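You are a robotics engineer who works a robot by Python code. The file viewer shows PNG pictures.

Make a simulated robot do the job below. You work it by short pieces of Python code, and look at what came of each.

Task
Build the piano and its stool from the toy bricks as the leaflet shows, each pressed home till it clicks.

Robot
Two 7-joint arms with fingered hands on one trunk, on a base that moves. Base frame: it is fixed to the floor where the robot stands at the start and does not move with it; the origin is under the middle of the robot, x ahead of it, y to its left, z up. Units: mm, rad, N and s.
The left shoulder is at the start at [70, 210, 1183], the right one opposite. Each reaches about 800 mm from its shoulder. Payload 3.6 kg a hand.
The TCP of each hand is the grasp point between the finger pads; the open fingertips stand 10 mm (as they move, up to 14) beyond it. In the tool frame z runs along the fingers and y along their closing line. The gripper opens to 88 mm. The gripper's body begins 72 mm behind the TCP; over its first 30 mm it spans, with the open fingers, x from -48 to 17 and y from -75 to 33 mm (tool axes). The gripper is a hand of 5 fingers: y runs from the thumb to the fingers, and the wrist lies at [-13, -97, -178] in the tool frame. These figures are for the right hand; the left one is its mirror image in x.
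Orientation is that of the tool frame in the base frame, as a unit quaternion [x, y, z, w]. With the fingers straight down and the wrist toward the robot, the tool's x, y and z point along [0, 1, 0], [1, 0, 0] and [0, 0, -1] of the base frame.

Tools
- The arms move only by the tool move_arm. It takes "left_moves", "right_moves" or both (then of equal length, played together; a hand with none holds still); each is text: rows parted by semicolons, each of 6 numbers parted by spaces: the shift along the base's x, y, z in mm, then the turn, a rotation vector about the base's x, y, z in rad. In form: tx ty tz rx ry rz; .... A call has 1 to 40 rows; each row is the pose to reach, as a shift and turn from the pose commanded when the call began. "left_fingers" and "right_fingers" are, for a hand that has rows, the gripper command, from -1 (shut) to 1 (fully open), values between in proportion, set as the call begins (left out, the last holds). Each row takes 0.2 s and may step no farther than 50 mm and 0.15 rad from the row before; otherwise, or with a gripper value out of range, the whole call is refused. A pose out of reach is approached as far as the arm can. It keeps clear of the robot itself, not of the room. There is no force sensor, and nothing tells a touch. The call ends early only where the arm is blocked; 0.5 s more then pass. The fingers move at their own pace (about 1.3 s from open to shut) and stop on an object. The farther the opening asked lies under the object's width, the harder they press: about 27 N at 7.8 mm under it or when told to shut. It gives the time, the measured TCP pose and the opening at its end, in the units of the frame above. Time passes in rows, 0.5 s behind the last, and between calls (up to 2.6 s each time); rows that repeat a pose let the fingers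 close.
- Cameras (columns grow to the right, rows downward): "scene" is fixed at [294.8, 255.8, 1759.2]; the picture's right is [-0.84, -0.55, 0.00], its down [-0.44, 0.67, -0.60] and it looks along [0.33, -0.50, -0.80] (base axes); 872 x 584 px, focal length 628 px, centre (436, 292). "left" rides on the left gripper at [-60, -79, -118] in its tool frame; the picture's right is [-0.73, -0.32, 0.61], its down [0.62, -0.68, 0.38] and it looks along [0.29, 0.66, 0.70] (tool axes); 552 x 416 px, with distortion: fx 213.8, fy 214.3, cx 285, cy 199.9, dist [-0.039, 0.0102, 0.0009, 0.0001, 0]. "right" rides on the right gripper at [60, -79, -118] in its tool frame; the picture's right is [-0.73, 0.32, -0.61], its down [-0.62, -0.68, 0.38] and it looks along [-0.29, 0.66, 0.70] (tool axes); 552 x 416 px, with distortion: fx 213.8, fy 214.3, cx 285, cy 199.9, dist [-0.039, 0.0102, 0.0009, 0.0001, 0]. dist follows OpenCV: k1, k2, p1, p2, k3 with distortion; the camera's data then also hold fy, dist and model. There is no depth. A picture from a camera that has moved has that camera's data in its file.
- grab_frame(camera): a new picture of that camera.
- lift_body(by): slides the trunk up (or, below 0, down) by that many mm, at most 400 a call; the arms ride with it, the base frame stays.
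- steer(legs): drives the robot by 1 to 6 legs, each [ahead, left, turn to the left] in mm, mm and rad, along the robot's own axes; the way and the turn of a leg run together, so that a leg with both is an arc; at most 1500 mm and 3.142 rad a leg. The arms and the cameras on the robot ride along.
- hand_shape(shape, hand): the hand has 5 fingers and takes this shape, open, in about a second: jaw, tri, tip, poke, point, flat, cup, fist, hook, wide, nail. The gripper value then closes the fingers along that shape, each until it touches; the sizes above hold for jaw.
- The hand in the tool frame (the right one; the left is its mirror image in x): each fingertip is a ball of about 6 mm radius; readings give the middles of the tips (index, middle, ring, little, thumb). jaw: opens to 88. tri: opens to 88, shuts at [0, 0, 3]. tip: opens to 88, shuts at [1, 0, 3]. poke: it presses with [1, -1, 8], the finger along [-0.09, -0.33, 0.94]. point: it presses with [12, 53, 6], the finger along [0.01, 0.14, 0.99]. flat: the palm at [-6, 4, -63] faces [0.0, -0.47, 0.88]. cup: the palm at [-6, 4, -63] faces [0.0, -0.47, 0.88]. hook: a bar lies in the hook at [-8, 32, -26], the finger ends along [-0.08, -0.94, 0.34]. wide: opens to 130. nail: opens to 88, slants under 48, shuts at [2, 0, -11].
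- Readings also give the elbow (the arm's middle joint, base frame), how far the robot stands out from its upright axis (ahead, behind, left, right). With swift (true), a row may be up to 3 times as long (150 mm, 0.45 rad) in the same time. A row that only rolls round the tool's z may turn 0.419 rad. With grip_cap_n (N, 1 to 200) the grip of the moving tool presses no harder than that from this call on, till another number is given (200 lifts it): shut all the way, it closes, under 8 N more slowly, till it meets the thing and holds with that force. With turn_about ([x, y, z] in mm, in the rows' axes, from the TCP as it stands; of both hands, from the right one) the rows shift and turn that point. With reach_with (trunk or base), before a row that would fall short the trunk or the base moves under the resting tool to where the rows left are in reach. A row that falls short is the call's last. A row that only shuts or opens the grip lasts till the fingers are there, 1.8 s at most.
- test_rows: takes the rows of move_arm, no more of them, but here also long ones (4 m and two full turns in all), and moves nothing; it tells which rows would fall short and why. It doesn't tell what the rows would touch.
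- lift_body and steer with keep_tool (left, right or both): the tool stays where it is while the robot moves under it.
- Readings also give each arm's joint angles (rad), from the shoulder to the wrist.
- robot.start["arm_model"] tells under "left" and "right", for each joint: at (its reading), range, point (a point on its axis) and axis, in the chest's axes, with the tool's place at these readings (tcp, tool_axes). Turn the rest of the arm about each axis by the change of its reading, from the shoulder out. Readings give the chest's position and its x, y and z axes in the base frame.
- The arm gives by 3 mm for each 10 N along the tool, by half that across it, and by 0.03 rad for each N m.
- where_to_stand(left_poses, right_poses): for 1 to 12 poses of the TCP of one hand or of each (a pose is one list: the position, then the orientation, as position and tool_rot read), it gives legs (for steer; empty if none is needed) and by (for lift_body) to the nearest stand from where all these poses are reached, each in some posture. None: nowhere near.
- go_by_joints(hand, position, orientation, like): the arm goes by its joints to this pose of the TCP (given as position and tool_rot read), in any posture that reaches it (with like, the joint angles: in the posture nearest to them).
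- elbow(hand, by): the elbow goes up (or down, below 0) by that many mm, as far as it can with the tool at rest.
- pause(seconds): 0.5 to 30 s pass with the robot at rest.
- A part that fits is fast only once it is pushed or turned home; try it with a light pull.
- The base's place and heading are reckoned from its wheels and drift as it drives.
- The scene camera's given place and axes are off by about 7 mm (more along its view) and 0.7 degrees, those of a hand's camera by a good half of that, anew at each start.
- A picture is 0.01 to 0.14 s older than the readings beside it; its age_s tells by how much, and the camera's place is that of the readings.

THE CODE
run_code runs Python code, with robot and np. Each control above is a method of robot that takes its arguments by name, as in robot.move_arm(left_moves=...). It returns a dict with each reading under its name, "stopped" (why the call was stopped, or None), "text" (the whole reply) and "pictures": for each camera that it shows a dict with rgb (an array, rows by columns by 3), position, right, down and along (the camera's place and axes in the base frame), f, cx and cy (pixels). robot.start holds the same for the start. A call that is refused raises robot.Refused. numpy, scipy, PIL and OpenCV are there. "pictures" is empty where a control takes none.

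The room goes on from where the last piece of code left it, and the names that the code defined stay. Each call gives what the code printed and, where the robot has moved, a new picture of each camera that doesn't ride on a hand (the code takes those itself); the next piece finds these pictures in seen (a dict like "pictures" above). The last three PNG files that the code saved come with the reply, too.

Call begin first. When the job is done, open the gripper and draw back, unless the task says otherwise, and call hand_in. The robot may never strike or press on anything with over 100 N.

Request:
begin()

```text
The code runs in /workdir/runs/start0.
clock: 0.0
left_position: [567.8, -43.9, 1148.2]
left_tool_rot: [0.707, 0.708, 0.0, -0.001]
left_grip_width: 87.9
left_shape: jaw
left_fingertips: [[-4.9, 48.8, 2.1], [8.8, 49.5, 3.0], [22.2, 49.7, -1.1], [35.7, 47.9, -15.7], [-0.6, -51.1, 0.3]]
left_joint angles: [1.988, 0.185, -1.665, 1.452, 1.361, -1.412, 1.295]
left_elbow: [353.4, 237.1, 1303.5]
right_position: [381.7, -400.5, 1106.6]
right_tool_rot: [0.707, 0.707, 0.0, -0.001]
right_grip_width: 87.5
right_shape: jaw
right_fingertips: [[5.3, 48.7, 2.2], [-9.7, 50.3, 2.7], [-22.9, 49.7, -0.1], [-36.5, 48.0, -16.2], [-0.5, -50.0, 1.4]]
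right_joint angles: [-1.045, 1.353, 1.508, 2.255, 1.477, -1.414, 0.471]
right_elbow: [35.6, -516.8, 1164.5]
trunk travel left (down, up): [-719.0, 221.0]
robot x, y, heading: [1.7, -0.8, -0.002]
stands out: [631.0, 267.0, 299.0, 581.0]
chest position: [1.7, -2.3, 1183.7]
chest axes: [[1.0, 0.0, -0.0022], [0.0, 1.0, 0.0016], [0.0022, -0.0016, 1.0]]
at 0 s; pictures: scene
```

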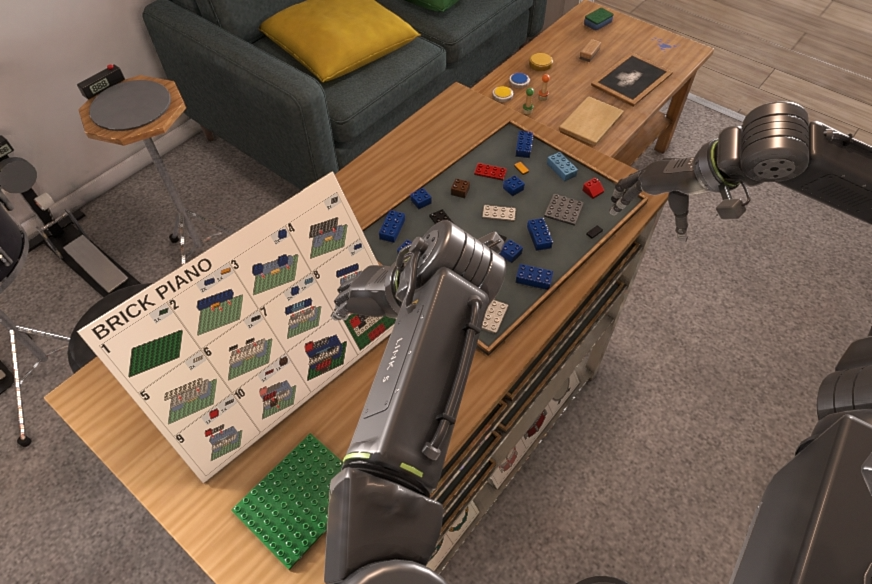

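```python
import numpy as np, cv2, json
from PIL import Image
print({k:(v if k not in('pictures',) else list(v.keys())) for k,v in robot.start.items()})
for c in ['scene','left','right']:
    r=robot.grab_frame(camera=c)
    p=r['pictures'][c]
    print(c,{k:v for k,v in p.items() if k!='rgb'}, p['rgb'].shape)
    im=Image.fromarray(p['rgb']); 
    im.resize((im.width*2,im.height*2),Image.LANCZOS).save(f'{c}.png')
```

```text
{'stopped': None, 'text': 'clock: 0.0\nleft_position: [567.8, -43.9, 1148.2]\nleft_tool_rot: [0.707, 0.708, 0.0, -0.001]\nleft_grip_width: 87.9\nleft_shape: jaw\nleft_fingertips: [[-4.9, 48.8, 2.1], [8.8, 49.5, 3.0], [22.2, 49.7, -1.1], [35.7, 47.9, -15.7], [-0.6, -51.1, 0.3]]\nleft_joint angles: [1.988, 0.185, -1.665, 1.452, 1.361, -1.412, 1.295]\nleft_elbow: [353.4, 237.1, 1303.5]\nright_position: [381.7, -400.5, 1106.6]\nright_tool_rot: [0.707, 0.707, 0.0, -0.001]\nright_grip_width: 87.5\nright_shape: jaw\nright_fingertips: [[5.3, 48.7, 2.2], [-9.7, 50.3, 2.7], [-22.9, 49.7, -0.1], [-36.5, 48.0, -16.2], [-0.5, -50.0, 1.4]]\nright_joint angles: [-1.045, 1.353, 1.508, 2.255, 1.477, -1.414, 0.471]\nright_elbow: [35.6, -516.8, 1164.5]\ntrunk travel left (down, up): [-719.0, 221.0]\nrobot x, y, heading: [1.7, -0.8, -0.002]\nstands out: [631.0, 267.0, 299.0, 581.0]\nchest position: [1.7, -2.3, 1183.7]\nchest axes: [[1.0, 0.0, -0.0022], [0.0, 1.0, 0.0016], [0.0022, -0.0016, 1.0]]', 'clock': 0.0, 'left_position': [567.8, -43.9, 1148.2], 'left_tool_rot': [0.707, 0.708, 0.0, -0.001], 'left_grip_width': 87.9, 'left_shape': 'jaw', 'left_fingertips': [[-4.9, 48.8, 2.1], [8.8, 49.5, 3.0], [22.2, 49.7, -1.1], [35.7, 47.9, -15.7], [-0.6, -51.1, 0.3]], 'left_joint angles': [1.988, 0.185, -1.665, 1.452, 1.361, -1.412, 1.295], 'left_elbow': [353.4, 237.1, 1303.5],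 'right_position': [381.7, -400.5, 1106.6], 'right_tool_rot': [0.707, 0.707, 0.0, -0.001], 'right_grip_width': 87.5, 'right_shape': 'jaw', 'right_fingertips': [[5.3, 48.7, 2.2], [-9.7, 50.3, 2.7], [-22.9, 49.7, -0.1], [-36.5, 48.0, -16.2], [-0.5, -50.0, 1.4]], 'right_joint angles': [-1.045, 1.353, 1.508, 2.255, 1.477, -1.414, 0.471], 'right_elbow': [35.6, -516.8, 1164.5], 'trunk travel left (down, up)': [-719.0, 221.0], 'robot x, y, heading': [1.7, -0.8, -0.002], 'stands out': [631.0, 267.0, 299.0, 581.0], 'chest position': [1.7, -2.3, 1183.7], 'chest axes': [[1.0, 0.0, -0.0022], [0.0, 1.0, 0.0016], [0.0022, -0.0016, 1.0]], 'pictures': ['scene', 'right', 'left'], 'arm_model': {'left': {'at': [1.98863, 0.18553, -1.66487, 1.45159, 1.36083, -1.41162, 1.29469], 'range': [[-1.15192, 2.96706], [-0.40143, 2.56563], [-2.56563, 2.56563], [0.03491, 2.51327], [-2.86234, 2.86234], [-1.41372, 1.41372], [-3.00197, 3.00197]], 'point': [[67.4, 144.3, 0.1], [67.4, 212.2, 0.0], [149.9, 229.2, 36.8], [348.7, 240.5, 122.5], [402.9, 160.8, 137.7], [464.5, -27.3, 145.3], [497.8, -27.3, 101.5]], 'axis': [[0.0, -1.0, 0.0016], [-0.4078, 0.0015, 0.9131], [-0.8974, -0.1851, -0.4005], [0.3901, 0.0908, -0.9163], [-0.3113, 0.9495, -0.0384], [-0.7662, -0.2747, -0.581], [-0.6044, 0.0011, 0.7967]], 'slides': [False, False, False, False, False, False, False], 'tcp': [562.0, -40.1, -32.2], 'tool_axes': [[-0.001, 1.0, -0.0021], [1.0, 0.001, 0.0033], [0.0033, -0.0021, -1.0]]}, 'right': {'at': [-1.04615, 1.35298, 1.50849, 2.25462, 1.47637, -1.41337, 0.47194], 'range': [[-1.15192, 2.96706], [-0.40143, 2.56563], [-2.56563, 2.56563], [0.03491, 2.51327], [-2.86234, 2.86234], [-1.41372, 1.41372], [-3.00197, 3.00197]], 'point': [[67.4, -140.4, 0.5], [67.4, -208.4, 0.6], [50.2, -298.2, -9.2], [35.5, -514.2, -19.5],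 [121.4, -498.2, 23.9], [278.9, -409.1, 104.4], [312.1, -409.1, 60.5]], 'axis': [[0.0, -1.0, 0.0016], [-0.5029, 0.0014, 0.8643], [-0.1868, -0.9765, -0.1071], [-0.4494, -0.012, 0.8933], [0.7952, 0.4503, 0.4061], [0.3629, -0.89, 0.2762], [0.6045, -0.0008, -0.7966]], 'slides': [False, False, False, False, False, False, False], 'tcp': [376.4, -396.7, -73.2], 'tool_axes': [[-0.0009, 1.0, -0.0016], [1.0, 0.0009, 0.0034], [0.0034, -0.0016, -1.0]]}}}
scene {'position': array([ 294.8,  255.8, 1759.2]), 'right': array([-0.8379, -0.5458,  0.    ]), 'down': array([-0.4363,  0.6697, -0.601 ]), 'along': array([ 0.328 , -0.5035, -0.7993]), 'f': 627.6, 'cx': 436.0, 'cy': 292.0, 'age_s': 0.026} (584, 872, 3)
left {'position': array([ 488.3, -104.6, 1266.6]), 'right': array([-0.3239, -0.7261, -0.6065]), 'down': array([-0.6825,  0.6232, -0.3817]), 'along': array([ 0.6552,  0.2903, -0.6975]), 'f': 213.8, 'cx': 285.0, 'cy': 199.9, 'fy': 214.3, 'dist': array([-0.039 ,  0.0102,  0.0009,  0.0001,  0.    ]), 'model': 'radial', 'age_s': 0.035} (416, 552, 3)
right {'position': array([ 301.4, -341.4, 1225.8]), 'right': array([ 0.3245, -0.7252,  0.6074]), 'down': array([-0.6796, -0.6254, -0.3836]), 'along': array([ 0.6581, -0.2882, -0.6956]), 'f': 213.8, 'cx': 285.0, 'cy': 199.9, 'fy': 214.3, 'dist': array([-0.039 ,  0.0102,  0.0009,  0.0001,  0.    ]), 'model': 'radial', 'age_s': 0.025} (416, 552, 3)
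at 0 s; pictures: scene.png, left.png, right.png
```

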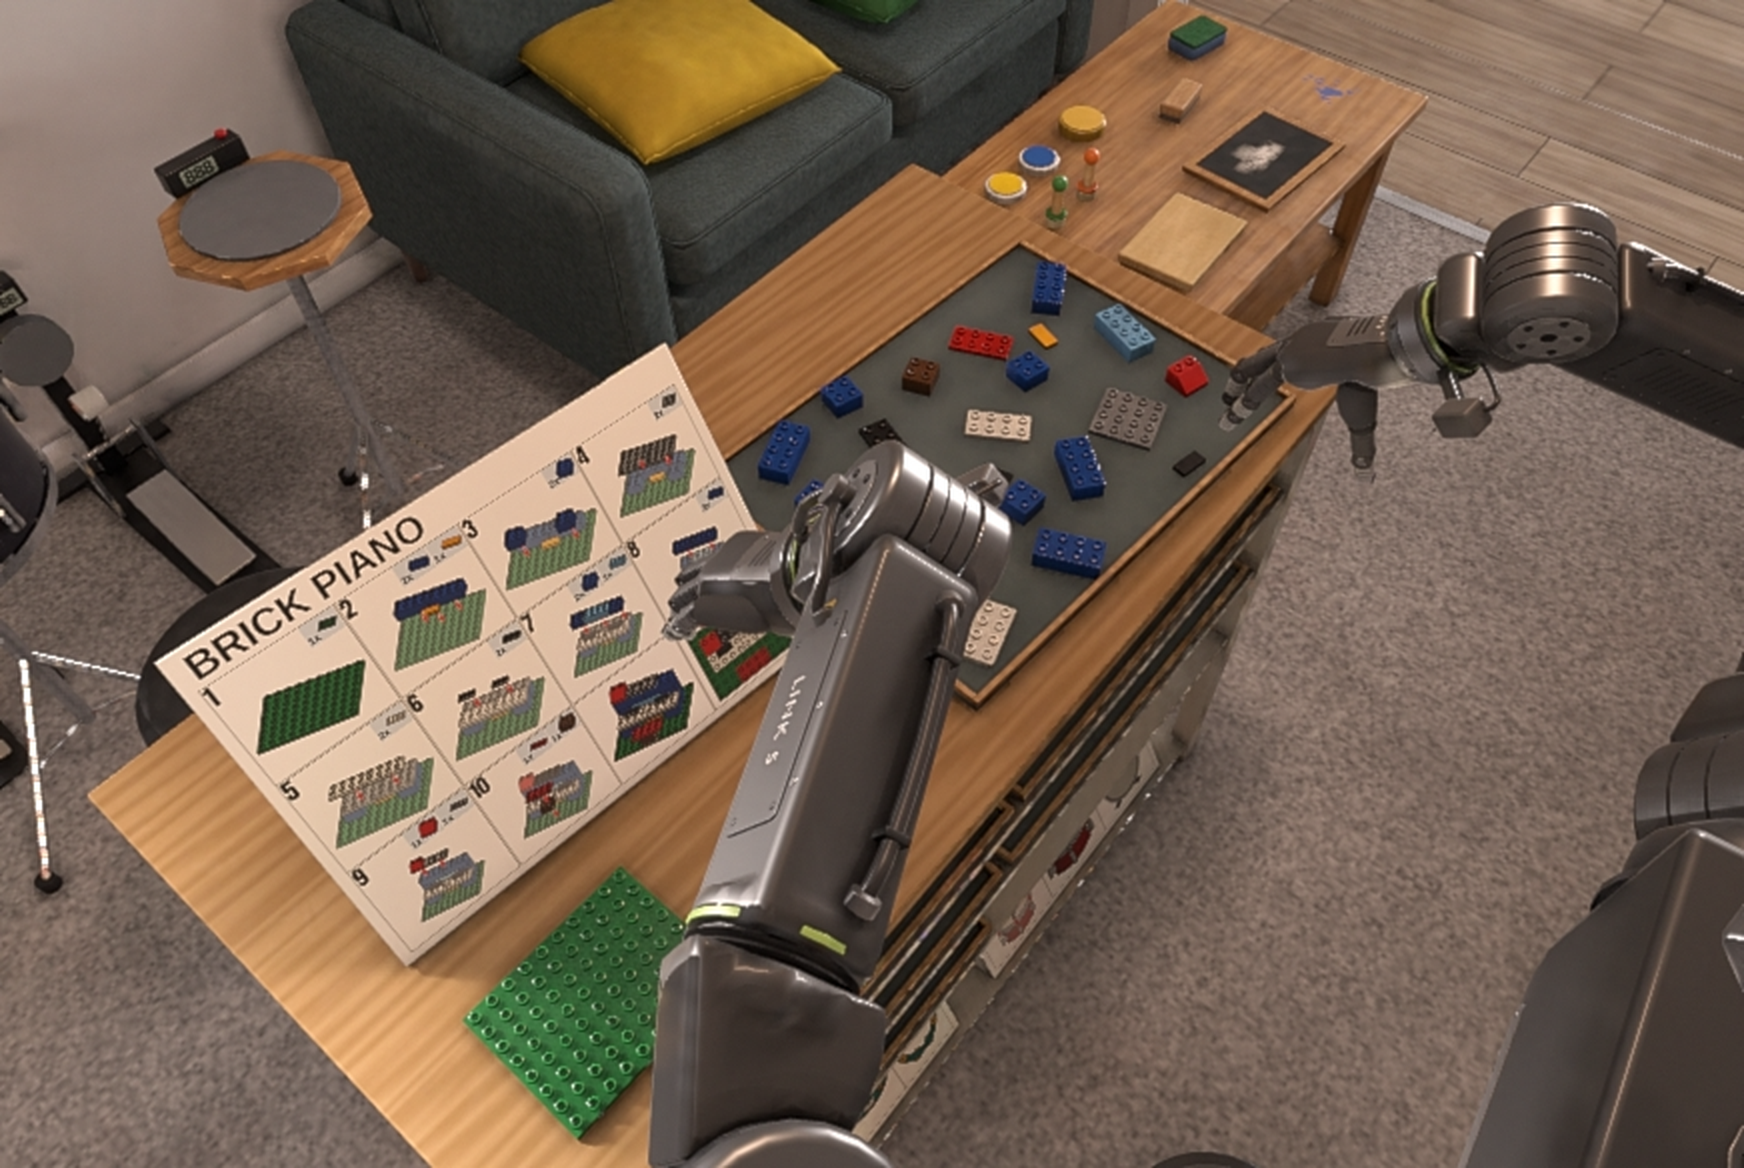

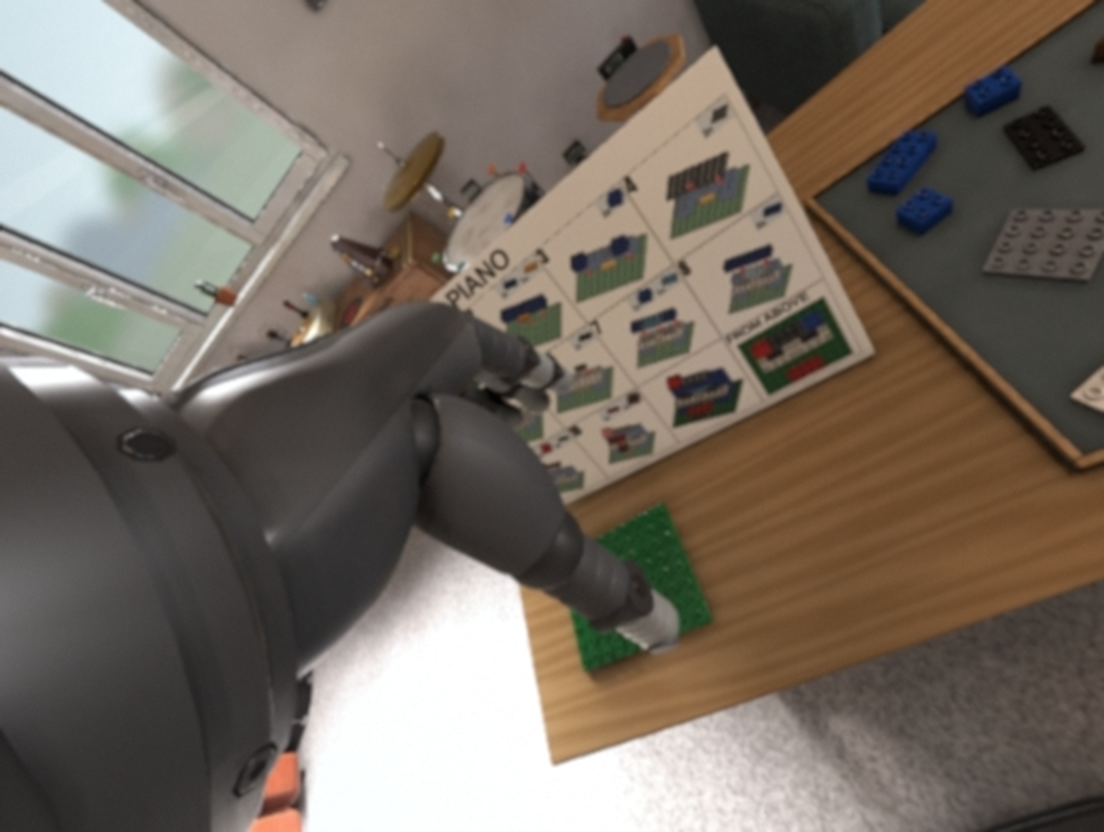

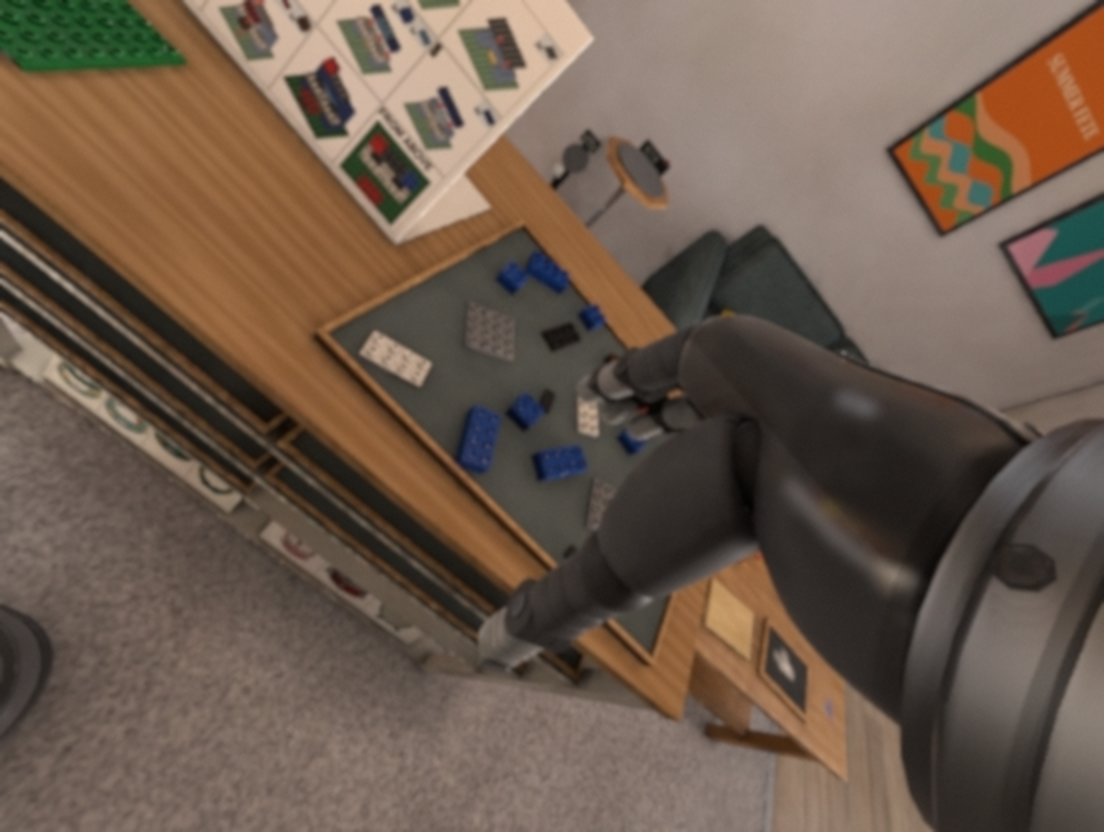

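```python
from scipy.spatial.transform import Rotation as Rot
def cam(c):
    return robot.grab_frame(camera=c)['pictures'][c]
def KD(p):
    K=np.array([[p['f'],0,p['cx']],[0,p.get('fy',p['f']),p['cy']],[0,0,1.]])
    return K,np.array(p.get('dist',np.zeros(5)),float)
def Rc(p): return np.array([p['right'],p['down'],p['along']],float).T
def ray(p,uv):
    K,D=KD(p)
    n=cv2.undistortPoints(np.array([[uv]],float),K,D)[0,0]
    d=Rc(p)@np.array([n[0],n[1],1.]); return np.array(p['position'],float),d/np.linalg.norm(d)
def proj(p,X):
    K,D=KD(p); X=np.atleast_2d(np.array(X,float))
    Xc=(X-p['position'])@Rc(p)
    uv,_=cv2.projectPoints(Xc.reshape(-1,1,3),np.zeros(3),np.zeros(3),K,D)
    return uv.reshape(-1,2)
def onz(p,uv,z):
    o,d=ray(p,uv); return o+d*(z-o[2])/d[2]
def tri(obs):
    A=np.zeros((3,3));b=np.zeros(3);rs=[]
    for p,uv in obs:
        o,d=ray(p,uv);M=np.eye(3)-np.outer(d,d);A+=M;b+=M@o;rs.append((o,M))
    X=np.linalg.solve(A,b)
    return X,[round(float(np.linalg.norm(M@(X-o))),1) for o,M in rs]
np.set_printoptions(precision=2,suppress=True,linewidth=150)
S0,L0,R0=cam('scene'),cam('left'),cam('right')
print('tray corner',tri([(S0,(487.5,351)),(L0,(539,233)),(R0,(159.5,167))]))
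print('leaflet TR',tri([(S0,(333,172)),(L0,(358,23)),(R0,(296,19.5))]))
print('leaflet BR',tri([(L0,(437,176)),(R0,(198,120))]))
print('plate far right',tri([(S0,(310,434)),(L0,(332,252)),(R0,(92.5,31))]))
print('plate near left',tri([(S0,(290.5,567)),(L0,(293,336))]))
print('table corner',tri([(S0,(672,188)),(R0,(340,358))]))
for n,uv in dict(tabBL=(45,398),tabBR=(458,83),leafBL=(205,482),pl1=(232,510),pl2=(310,434),pl3=(290.5,567),tr1=(511,121),tr2=(646,198),tr3=(487.5,351)).items():
    print(n,onz(S0,uv,850))
```

```text
tray corner (array([ 524.89, -251.05,  848.41]), [8.5, 7.5, 6.6])
leaflet TR (array([ 821.47, -256.77, 1094.3 ]), [11.0, 5.6, 6.1])
leaflet BR (array([ 681.67, -223.07,  838.42]), [2.2, 2.2])
plate far right (array([677.27,  22.8 , 844.67]), [6.6, 1.8, 7.5])
plate near left (array([577.92, 184.  , 847.01]), [1.0, 1.0])
table corner (array([ 398.  , -738.95,  895.16]), [11.4, 11.4])
tabBL [1078.36  204.98  850.  ]
tabBR [ 968.44 -875.7   850.  ]
leafBL [762.09 163.27 850.  ]
pl1 [699.59 171.5  850.  ]
pl2 [681.22  20.16 850.  ]
pl3 [578.07 184.34 850.  ]
tr1 [ 790.85 -818.84  850.  ]
tr2 [ 439.62 -752.3   850.  ]
tr3 [ 526.64 -259.81  850.  ]
at 0 s; pictures: none, as the robot has not moved
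```

```python
import time
ST=dict(robot.start)
def upd(r):
    ST.update({k:v for k,v in r.items() if k!='pictures'}); return r
def meas(h): return np.array(ST[h+'_position'],float),Rot.from_quat(ST[h+'_tool_rot'])
CMD={h:meas(h) for h in('left','right')}
def sync(h=None):
    for k in ([h] if h else ['left','right']): CMD[k]=meas(k)
RDOWN=Rot.from_matrix(np.array([[0,1,0],[1,0,0],[0,0,-1.]]).T)
def Rz(deg): return Rot.from_euler('z',deg,degrees=True)
def mkrows(h,way,step=40,astep=0.12):
    p0,r0=CMD[h]; rows=[]; pp,rp=p0,r0
    for p,r in way:
        p=np.array(p,float); r=rp if r is None else r
        dr=(r*rp.inv()).as_rotvec()
        n=max(1,int(np.ceil(max(np.linalg.norm(p-pp)/step,np.linalg.norm(dr)/astep)-1e-9)))
        for i in range(1,n+1):
            pi=pp+(p-pp)*i/n; ri=Rot.from_rotvec(dr*i/n)*rp
            rows.append((pi,ri))
        pp,rp=p,r
    return rows
def rowtxt(h,rows):
    p0,r0=CMD[h]
    return '; '.join(' '.join(f'{v:.3f}' for v in p-p0)+' '+' '.join(f'{v:.5f}' for v in (r*r0.inv()).as_rotvec()) for p,r in rows)
def test(h,way):
    rows=mkrows(h,way,step=1e5,astep=1.5)
    r=robot.test_rows(**{h+'_moves':rowtxt(h,rows)}); return r['text']
def go(h,way,step=40,astep=0.12,fingers=None,hold=0,verbose=True,**kw):
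    rows=mkrows(h,way,step,astep); rows+= [rows[-1]]*hold
    while rows:
        ch,rows=rows[:40],rows[40:]
        a={h+'_moves':rowtxt(h,ch)}
        if fingers is not None: a[h+'_fingers']=float(fingers)
        r=upd(robot.move_arm(**a,**kw))
        CMD[h]=ch[-1]
        if r['stopped']:
            print('STOPPED',r['stopped']); print(r['text'][:600]); sync(h); break
    p,q=meas(h)
    if verbose: print(h,'at',p,'err',p-CMD[h][0],'rot err',np.degrees((q*CMD[h][1].inv()).as_rotvec()),'w',ST[h+'_grip_width'],'t',ST['clock'])
    return r
print(test('left',[((480,330,1150),Rz(10)*RDOWN)]))
```

```text
every row is in reach
left fingertips at the last pose, as now bent (base frame): [[527.0, 335.0, 1149.0], [526.0, 349.0, 1148.0], [523.0, 363.0, 1151.0], [519.0, 375.0, 1167.0], [429.0, 323.0, 1150.0]]
at 0 s; pictures: scene
```

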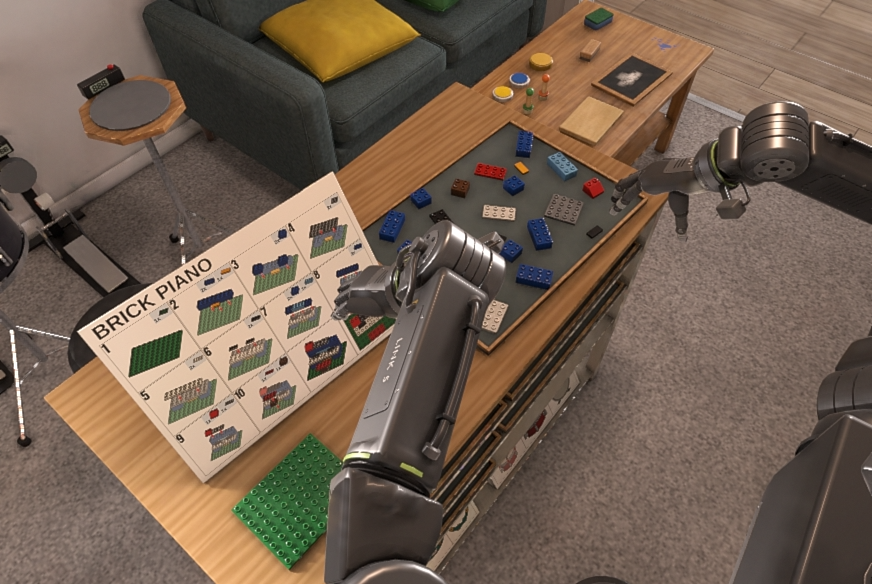

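```python
r=go('left',[((480,330,1150),Rz(10)*RDOWN)])
def avgcam(c,n=4):
    ps=[cam(c) for _ in range(n)]
    p=dict(ps[-1]); p['rgb']=np.mean([q['rgb'].astype(float) for q in ps],0).round().astype(np.uint8); return p
def crop(p,box,s,name):
    im=Image.fromarray(p['rgb'] if isinstance(p,dict) else p).crop(box)
    im=im.resize((int(im.width*s),int(im.height*s)),Image.BICUBIC); im.save(name); return im
S1=avgcam('scene',6)
crop(S1,(340,100,660,360),5,'a.png'); crop(S1,(70,160,410,500),4.5,'b.png'); crop(S1,(210,410,410,584),6,'c.png')
print(r['text'])
```

```text
left at [ 478.5  332.1 1149.9] err [-1.5  2.1 -0.1] rot err [-0.25  0.06  0.07] w 87.9 t 3.4
clock: 3.4
left_position: [478.5, 332.1, 1149.9]
left_tool_rot: [0.642, 0.766, -0.002, 0.001]
left_grip_width: 87.9
left_shape: jaw
left_fingertips: [[-4.9, 48.8, 2.1], [8.8, 49.5, 3.0], [22.2, 49.7, -1.1], [35.7, 47.9, -15.7], [-0.6, -51.1, 0.3]]
left_joint angles: [2.512, 1.279, -2.145, 2.046, 1.44, -1.349, 0.913]
left_elbow: [150.6, 492.8, 1264.3]
right_position: [381.2, -399.6, 1107.2]
right_tool_rot: [0.707, 0.708, 0.0, -0.001]
right_grip_width: 87.5
right_shape: jaw
right_fingertips: [[5.3, 48.7, 2.2], [-9.7, 50.3, 2.7], [-22.9, 49.7, -0.1], [-36.5, 48.0, -16.2], [-0.5, -50.0, 1.4]]
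right_joint angles: [-1.047, 1.354, 1.506, 2.251, 1.477, -1.412, 0.469]
right_elbow: [35.6, -516.8, 1164.5]
left joints allow a turn about the tool's z of: [1.571, -0.524]
trunk travel left (down, up): [-719.0, 221.0]
robot x, y, heading: [1.7, -0.8, -0.002]
stands out: [541.0, 267.0, 568.0, 580.0]
chest position: [1.4, -0.3, 1184.0]
chest axes: [[1.0, 0.0, -0.0015], [0.0, 1.0, 0.0003], [0.0015, -0.0003, 1.0]]
at 3 s; pictures: scene, a.png, b.png, c.png
```

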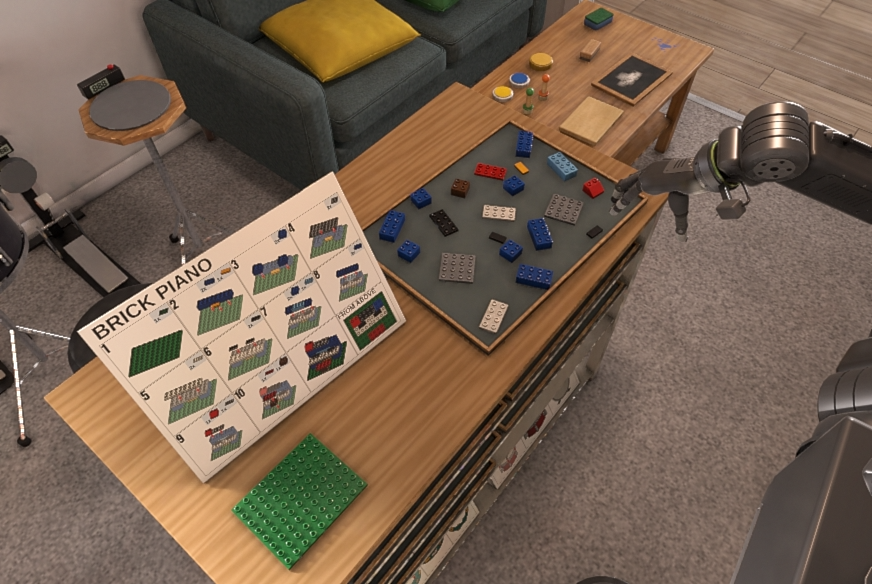

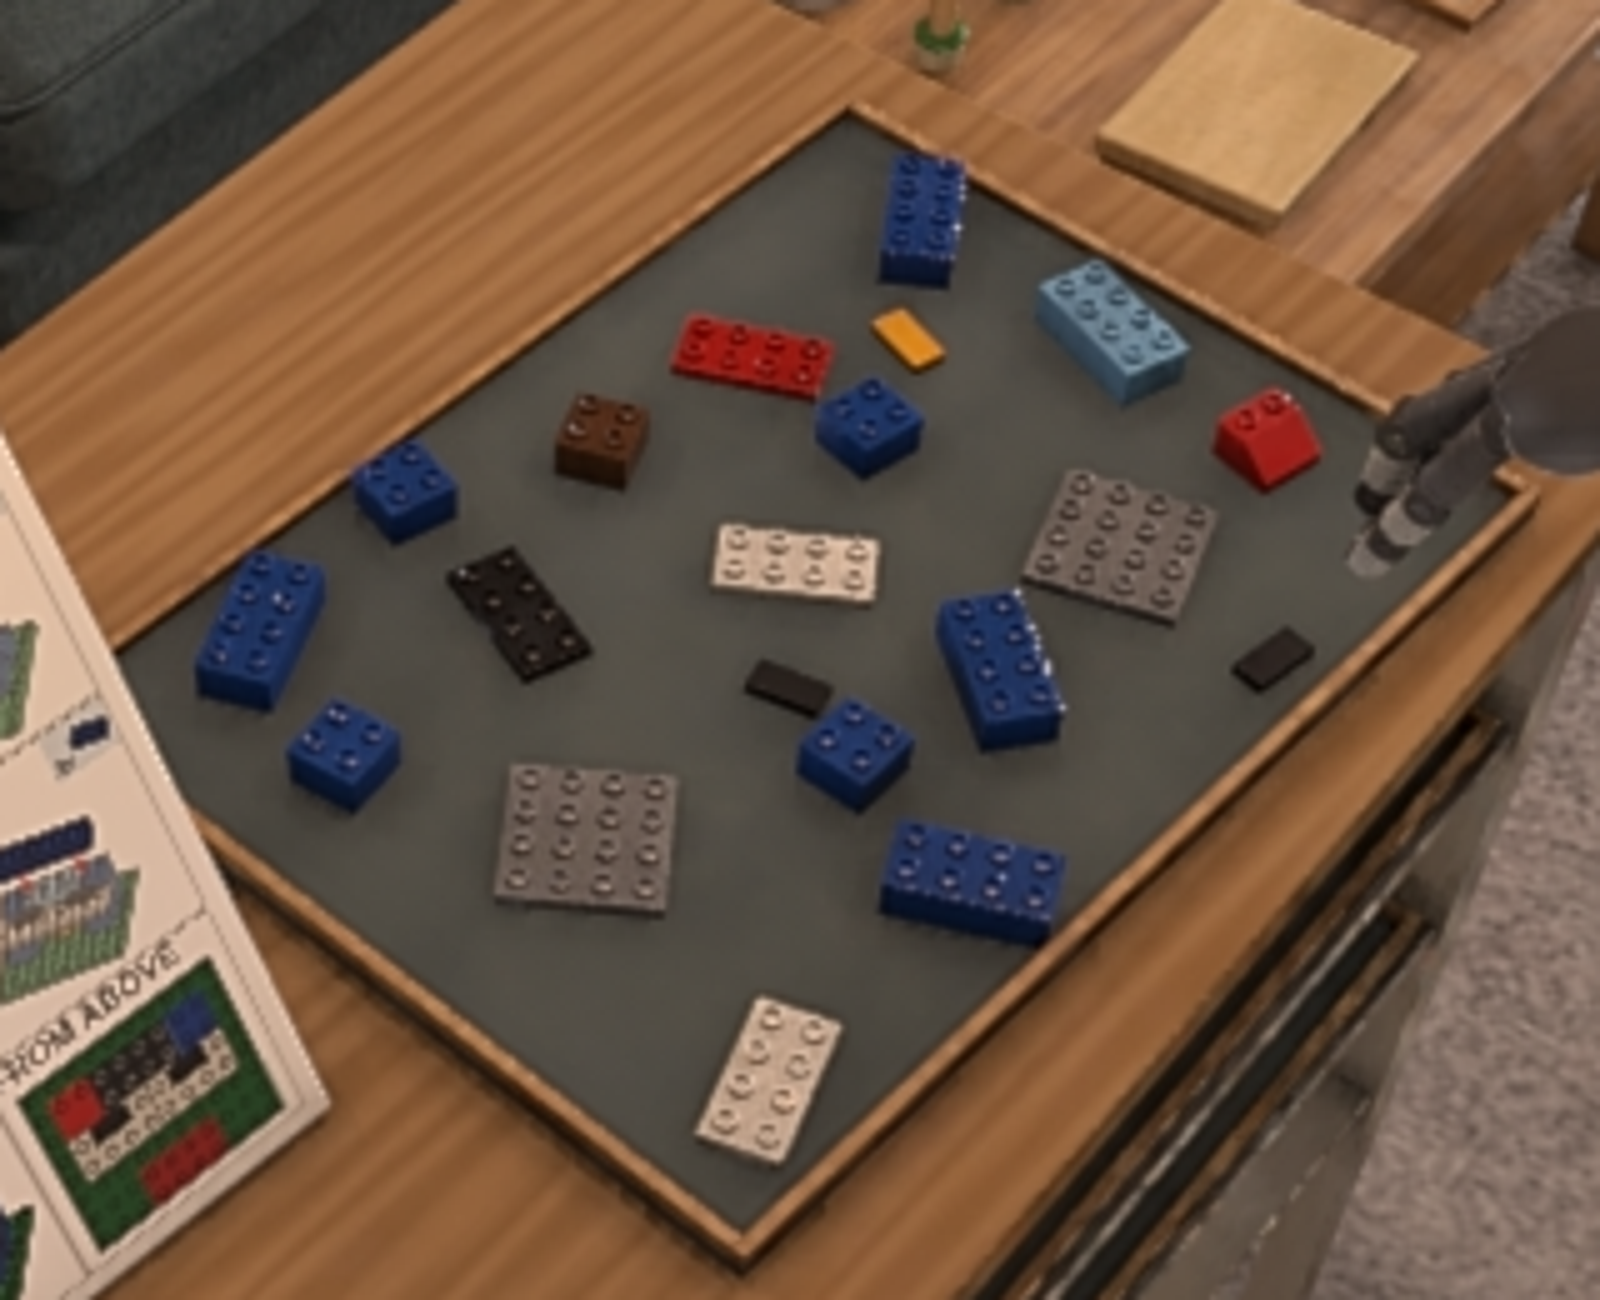

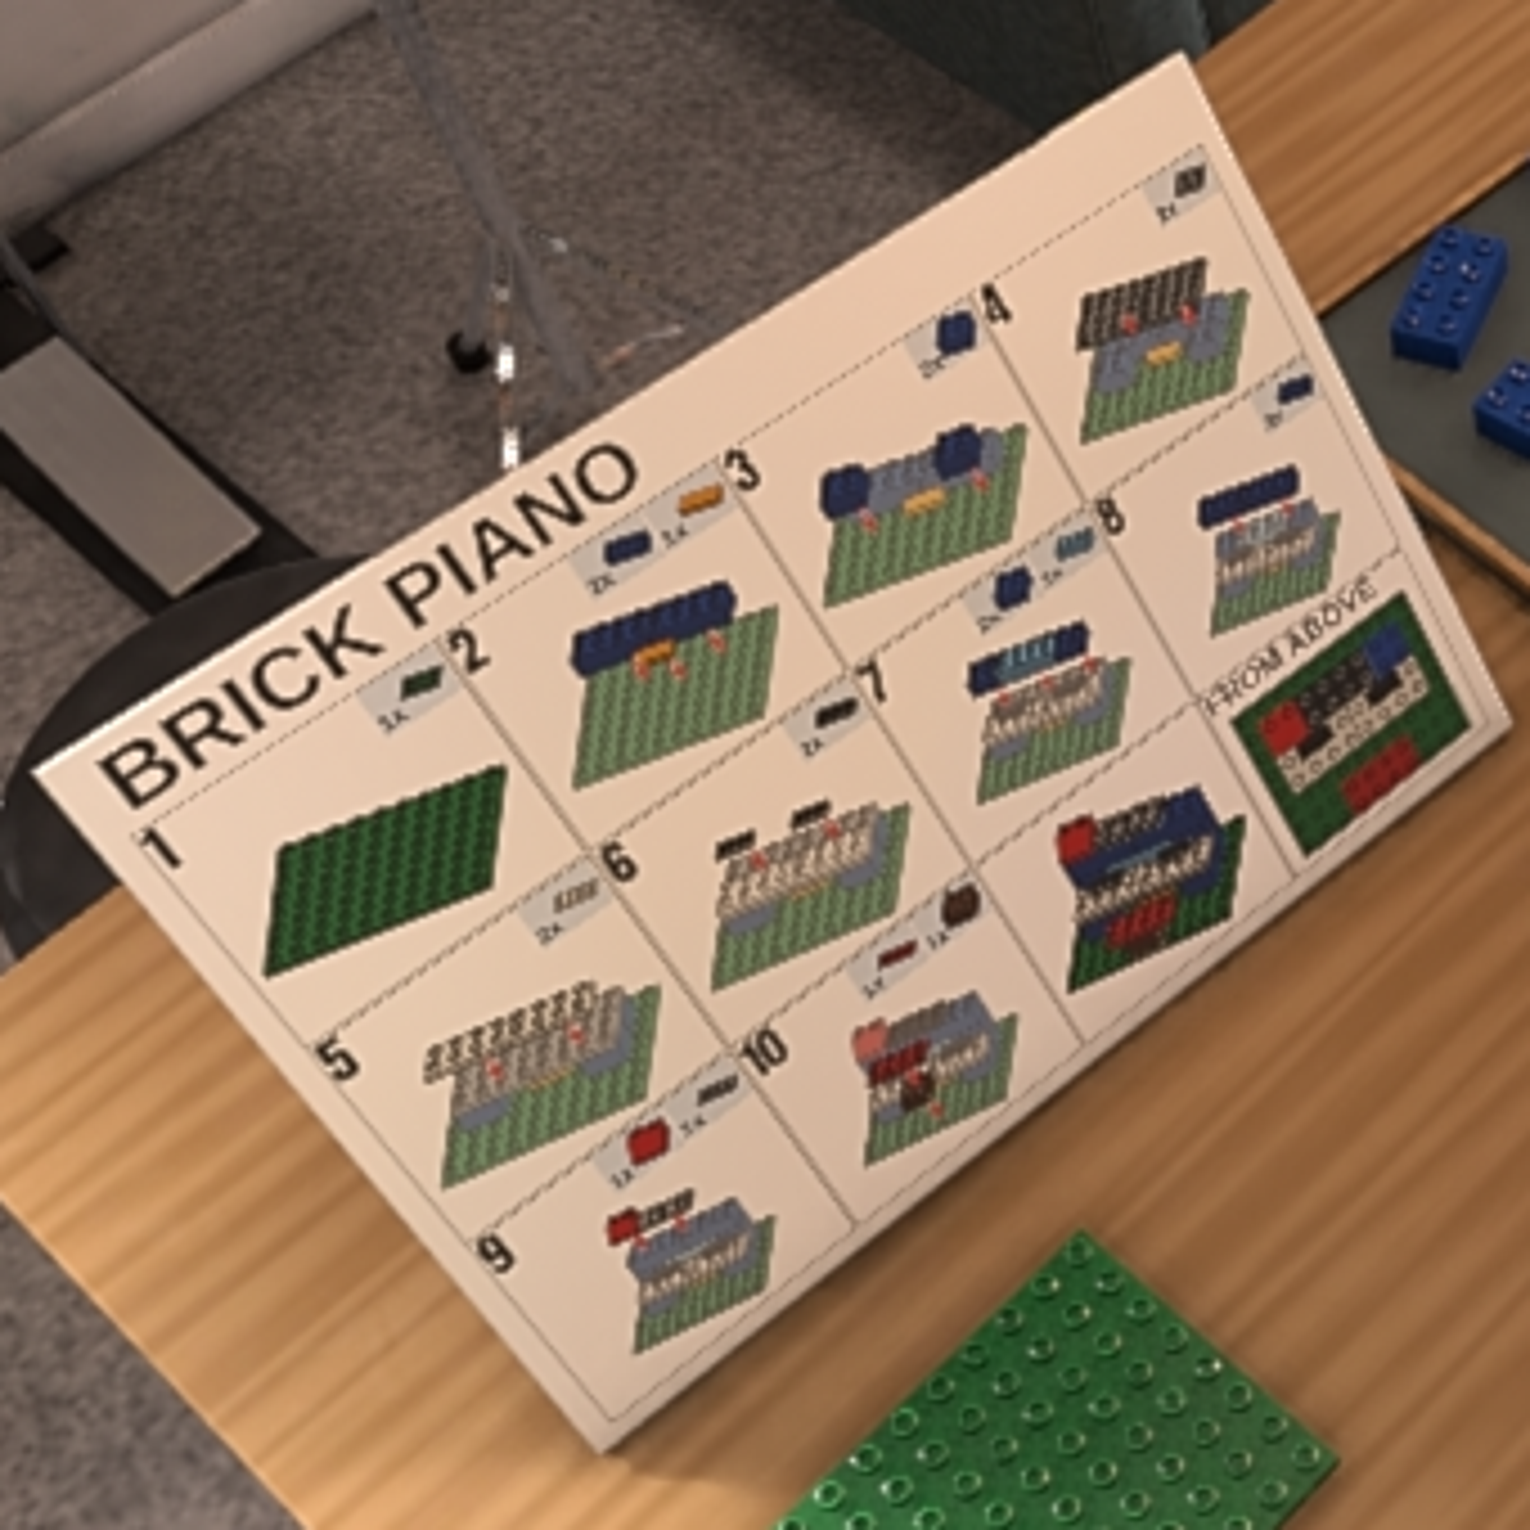

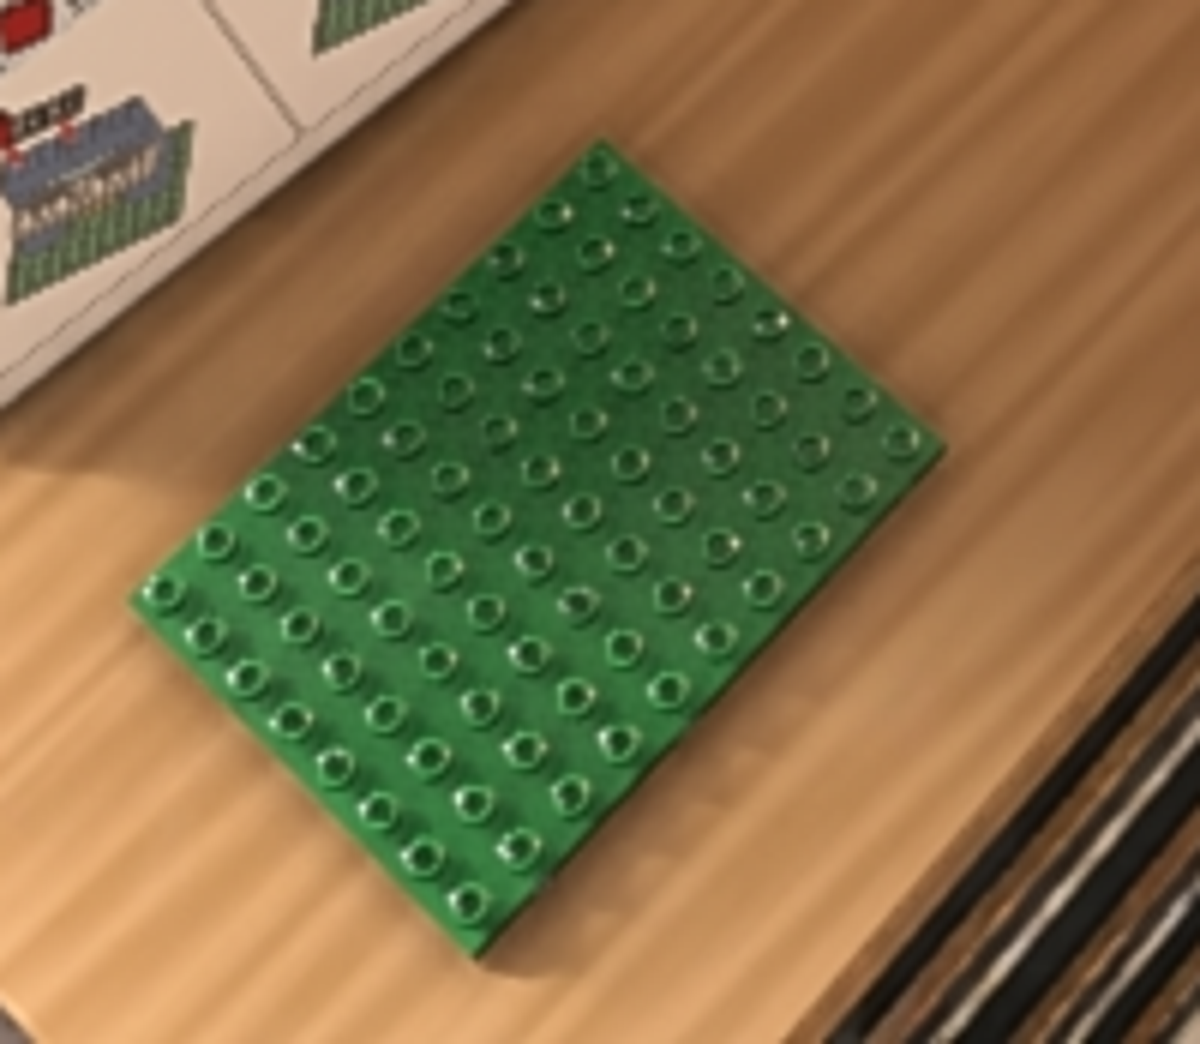

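```python
from scipy.optimize import least_squares
lc=np.array([(32,771),(1184,52),(1512,716),(600,1448)])/4.5+[70,160]-0.5
def leafpts(x):
    yaw,tilt,W,H=x[2:6]; o=np.array([x[0],x[1],842.])
    u=np.array([np.sin(yaw),-np.cos(yaw),0]); back=np.array([np.cos(yaw),np.sin(yaw),0])
    v=back*np.sin(tilt)+np.array([0,0,1])*np.cos(tilt)
    return np.array([o+v*H,o+v*H+u*W,o+u*W,o]),o,u,v
s=least_squares(lambda x:(proj(S1,leafpts(x)[0])-lc).ravel(),[760,160,-0.2,0.5,400,300])
print(s.x,s.fun); LP,Lo,Lu,Lv=leafpts(s.x); print(LP); Ln=np.cross(Lu,Lv); print(Ln); LW,LH=s.x[4:6]
CAMT={'left':(np.array([-60,-79,-118.]),None),'right':(np.array([60,-79,-118.]),None)}
for h,p in(('left',L0),('right',R0)):
    P=np.array(robot.start[h+'_position']);Q=Rot.from_quat(robot.start[h+'_tool_rot'])
    CAMT[h]=(Q.inv().apply(p['position']-P),Q.inv().as_matrix()@Rc(p)); print(CAMT[h])
def viewpose(h,X,dirw,dist,px,Rref):
    # tool pose so that the camera sees X at pixel px along world direction dirw, nearest to Rref
    t,R=CAMT[h]; d=R@np.array([(px[0]-285)/213.8,(px[1]-199.9)/214.3,1]); d/=np.linalg.norm(d)
    dirw=np.array(dirw,float)/np.linalg.norm(dirw); a=Rref.apply(d); ax=np.cross(a,dirw); ang=np.arctan2(np.linalg.norm(ax),a@dirw)
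    Q=Rot.from_rotvec(ax/np.linalg.norm(ax)*ang)*Rref
    return np.array(X)-dirw*dist-Q.apply(t),Q
for a,b in((60,200),(150,200),(250,200),(340,200),(60,110),(340,110),(60,50),(340,50)):
    X=Lo+Lu*a+Lv*b
    P,Q=viewpose('left',X,-Ln,175,(410,110),Rz(10)*RDOWN)
    tips=Q.apply(np.array(ST['left_fingertips']))+P
    print(a,b,P,Q.as_matrix()[:,2],((tips-Lo)@Ln).min(),tips[:,2].min(),test('left',[(P,Q)])[:300])
```

```text
[769.55 165.55  -0.2    0.54 417.58 292.25] [ 1.2  -0.55 -0.18 -0.36 -0.32 -0.33 -0.96  1.27]
[[ 916.09  135.32 1093.05]
 [ 831.73 -273.65 1093.05]
 [ 685.19 -243.42  842.  ]
 [ 769.55  165.55  842.  ]]
[-0.84  0.17  0.51]
(array([ -60.42,  -79.75, -118.37]), array([[-0.73,  0.62,  0.29],
       [-0.32, -0.68,  0.66],
       [ 0.61,  0.38,  0.7 ]]))
(array([  59.27,  -80.47, -119.  ]), array([[-0.72, -0.63, -0.29],
       [ 0.32, -0.68,  0.66],
       [-0.61,  0.38,  0.69]]))
60 200 [ 803.46  193.24 1006.01] [ 0.27 -0.01 -0.96] 27.318378591579332 992.3718832013516 every row is in reach
left fingertips at the last pose, as now bent (base frame): [[849.0, 201.0, 1018.0], [847.0, 215.0, 1016.0], [843.0, 229.0, 1018.0], [834.0, 241.0, 1032.0], [755.0, 183.0, 993.0]]
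150 200 [ 785.28  105.09 1006.01] [ 0.27 -0.01 -0.96] 27.318378591579318 992.3718832013516 every row is in reach
left fingertips at the last pose, as now bent (base frame): [[831.0, 113.0, 1018.0], [829.0, 127.0, 1016.0], [825.0, 141.0, 1018.0], [816.0, 153.0, 1032.0], [737.0, 94.0, 993.0]]
250 200 [ 765.08    7.15 1006.01] [ 0.27 -0.01 -0.96] 27.318378591579325 992.3718832013516 every row is in reach
left fingertips at the last pose, as now bent (base frame): [[811.0, 15.0, 1018.0], [809.0, 29.0, 1016.0], [805.0, 43.0, 1018.0], [795.0, 55.0, 1032.0], [717.0, -3.0, 993.0]]
340 200 [ 746.9   -80.99 1006.01] [ 0.27 -0.01 -0.96] 27.318378591579304 992.3718832013516 left hand would fall short: row 1 (row 1: joint 2 at its end (1 is at the shoulder); short by 12.0 mm and 0.0 rad; no clear posture reaches the last pose from here; it does with the base 100.0 mm ahead and 0.0 to the left; with reach_with the robot looks for a place from which the rows are in reach)
60 110 [758.34 202.54 928.7 ] [ 0.27 -0.01 -0.96] 27.318378591579265 915.0615306216051 every row is in reach
left fingertips at the last pose, as now bent (base frame): [[804.0, 211.0, 941.0], [802.0, 224.0, 939.0], [798.0, 238.0, 941.0], [789.0, 250.0, 955.0], [710.0, 192.0, 915.0]]
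340 110 [701.77 -71.68 928.7 ] [ 0.27 -0.01 -0.96] 27.318378591579236 915.0615306216051 every row is in reach
left fingertips at the last pose, as now bent (base frame): [[747.0, -64.0, 941.0], [745.0, -50.0, 939.0], [741.0, -36.0, 941.0], [732.0, -24.0, 955.0], [653.0, -82.0, 915.0]]
60 50 [728.25 208.75 877.16] [ 0.27 -0.01 -0.96] 27.31837859157925 863.5212955684409 every row is in reach
left fingertips at the last pose, as now bent (base frame): [[774.0, 217.0, 889.0], [772.0, 231.0, 888.0], [768.0, 244.0, 890.0], [759.0, 256.0, 903.0], [680.0, 198.0, 864.0]]
340 50 [671.69 -65.48 877.16] [ 0.27 -0.01 -0.96] 27.318378591579226 863.5212955684409 every row is in reach
left fingertips at the last pose, as now bent (base frame): [[717.0, -57.0, 889.0], [715.0, -44.0, 888.0], [711.0, -30.0, 890.0], [702.0, -18.0, 903.0], [623.0, -76.0, 864.0]]
at 3 s; pictures: scene
```

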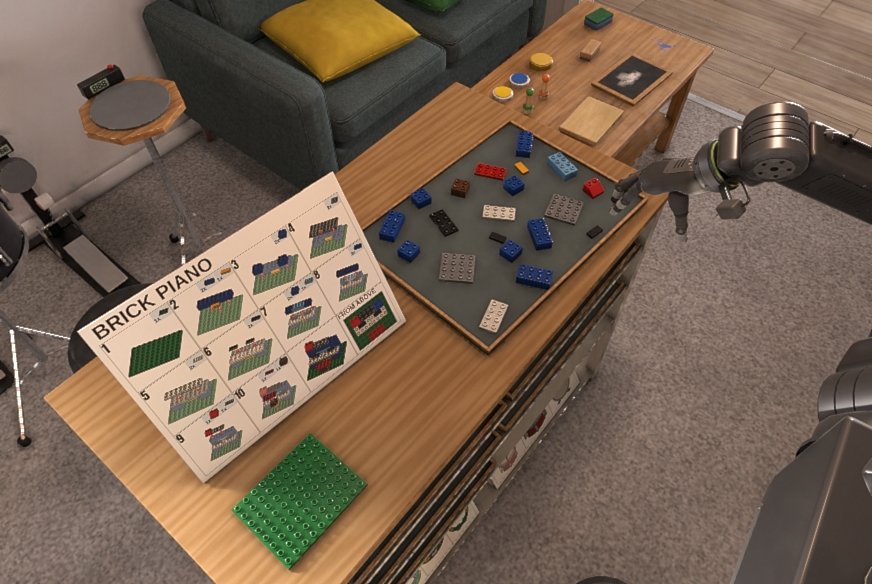

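```python
def rect(p,o,u,v,ar,br,s):
    A,B=np.meshgrid(np.arange(ar[0],ar[1],1/s),np.arange(br[1],br[0],-1/s))
    X=o+A[...,None]*u+B[...,None]*v
    K,D=KD(p); Xc=(X-p['position'])@Rc(p); x=Xc[...,0]/Xc[...,2]; y=Xc[...,1]/Xc[...,2]
    r2=x*x+y*y; f=1+D[0]*r2+D[1]*r2*r2
    xd=x*f+2*D[2]*x*y+D[3]*(r2+2*x*x); yd=y*f+D[2]*(r2+2*y*y)+2*D[3]*x*y
    mx=(K[0,0]*xd+K[0,2]).astype(np.float32); my=(K[1,1]*yd+K[1,2]).astype(np.float32)
    mx[Xc[...,2]<1]=-10
    return cv2.remap(p['rgb'],mx,my,cv2.INTER_CUBIC)
def sharp(im,s,a=1.0):
    f=im.astype(np.float32); return np.clip(f+a*(f-cv2.GaussianBlur(f,(0,0),s)),0,255).astype(np.uint8)
def save(im,n): Image.fromarray(im).save(n)
LV={}
P,Q=viewpose('left',Lo+Lu*160+Lv*200,-Ln,195,(410,110),Rz(10)*RDOWN)
go('left',[(P+Ln*80,Q),(P,Q)],hold=1)
p=avgcam('left',5); LV[2]=p
crop(p,(0,0,552,416),2,'a.png')
save(rect(p,Lo,Lu,Lv,(0,320),(90,297),5),'b.png')
```

```text
left at [ 763.9   98.8 1017.4] err [-2.54  0.03  1.15] rot err [-0.17  0.05 -0.08] w 88.0 t 6.4
at 6 s; pictures: scene, a.png, b.png
```

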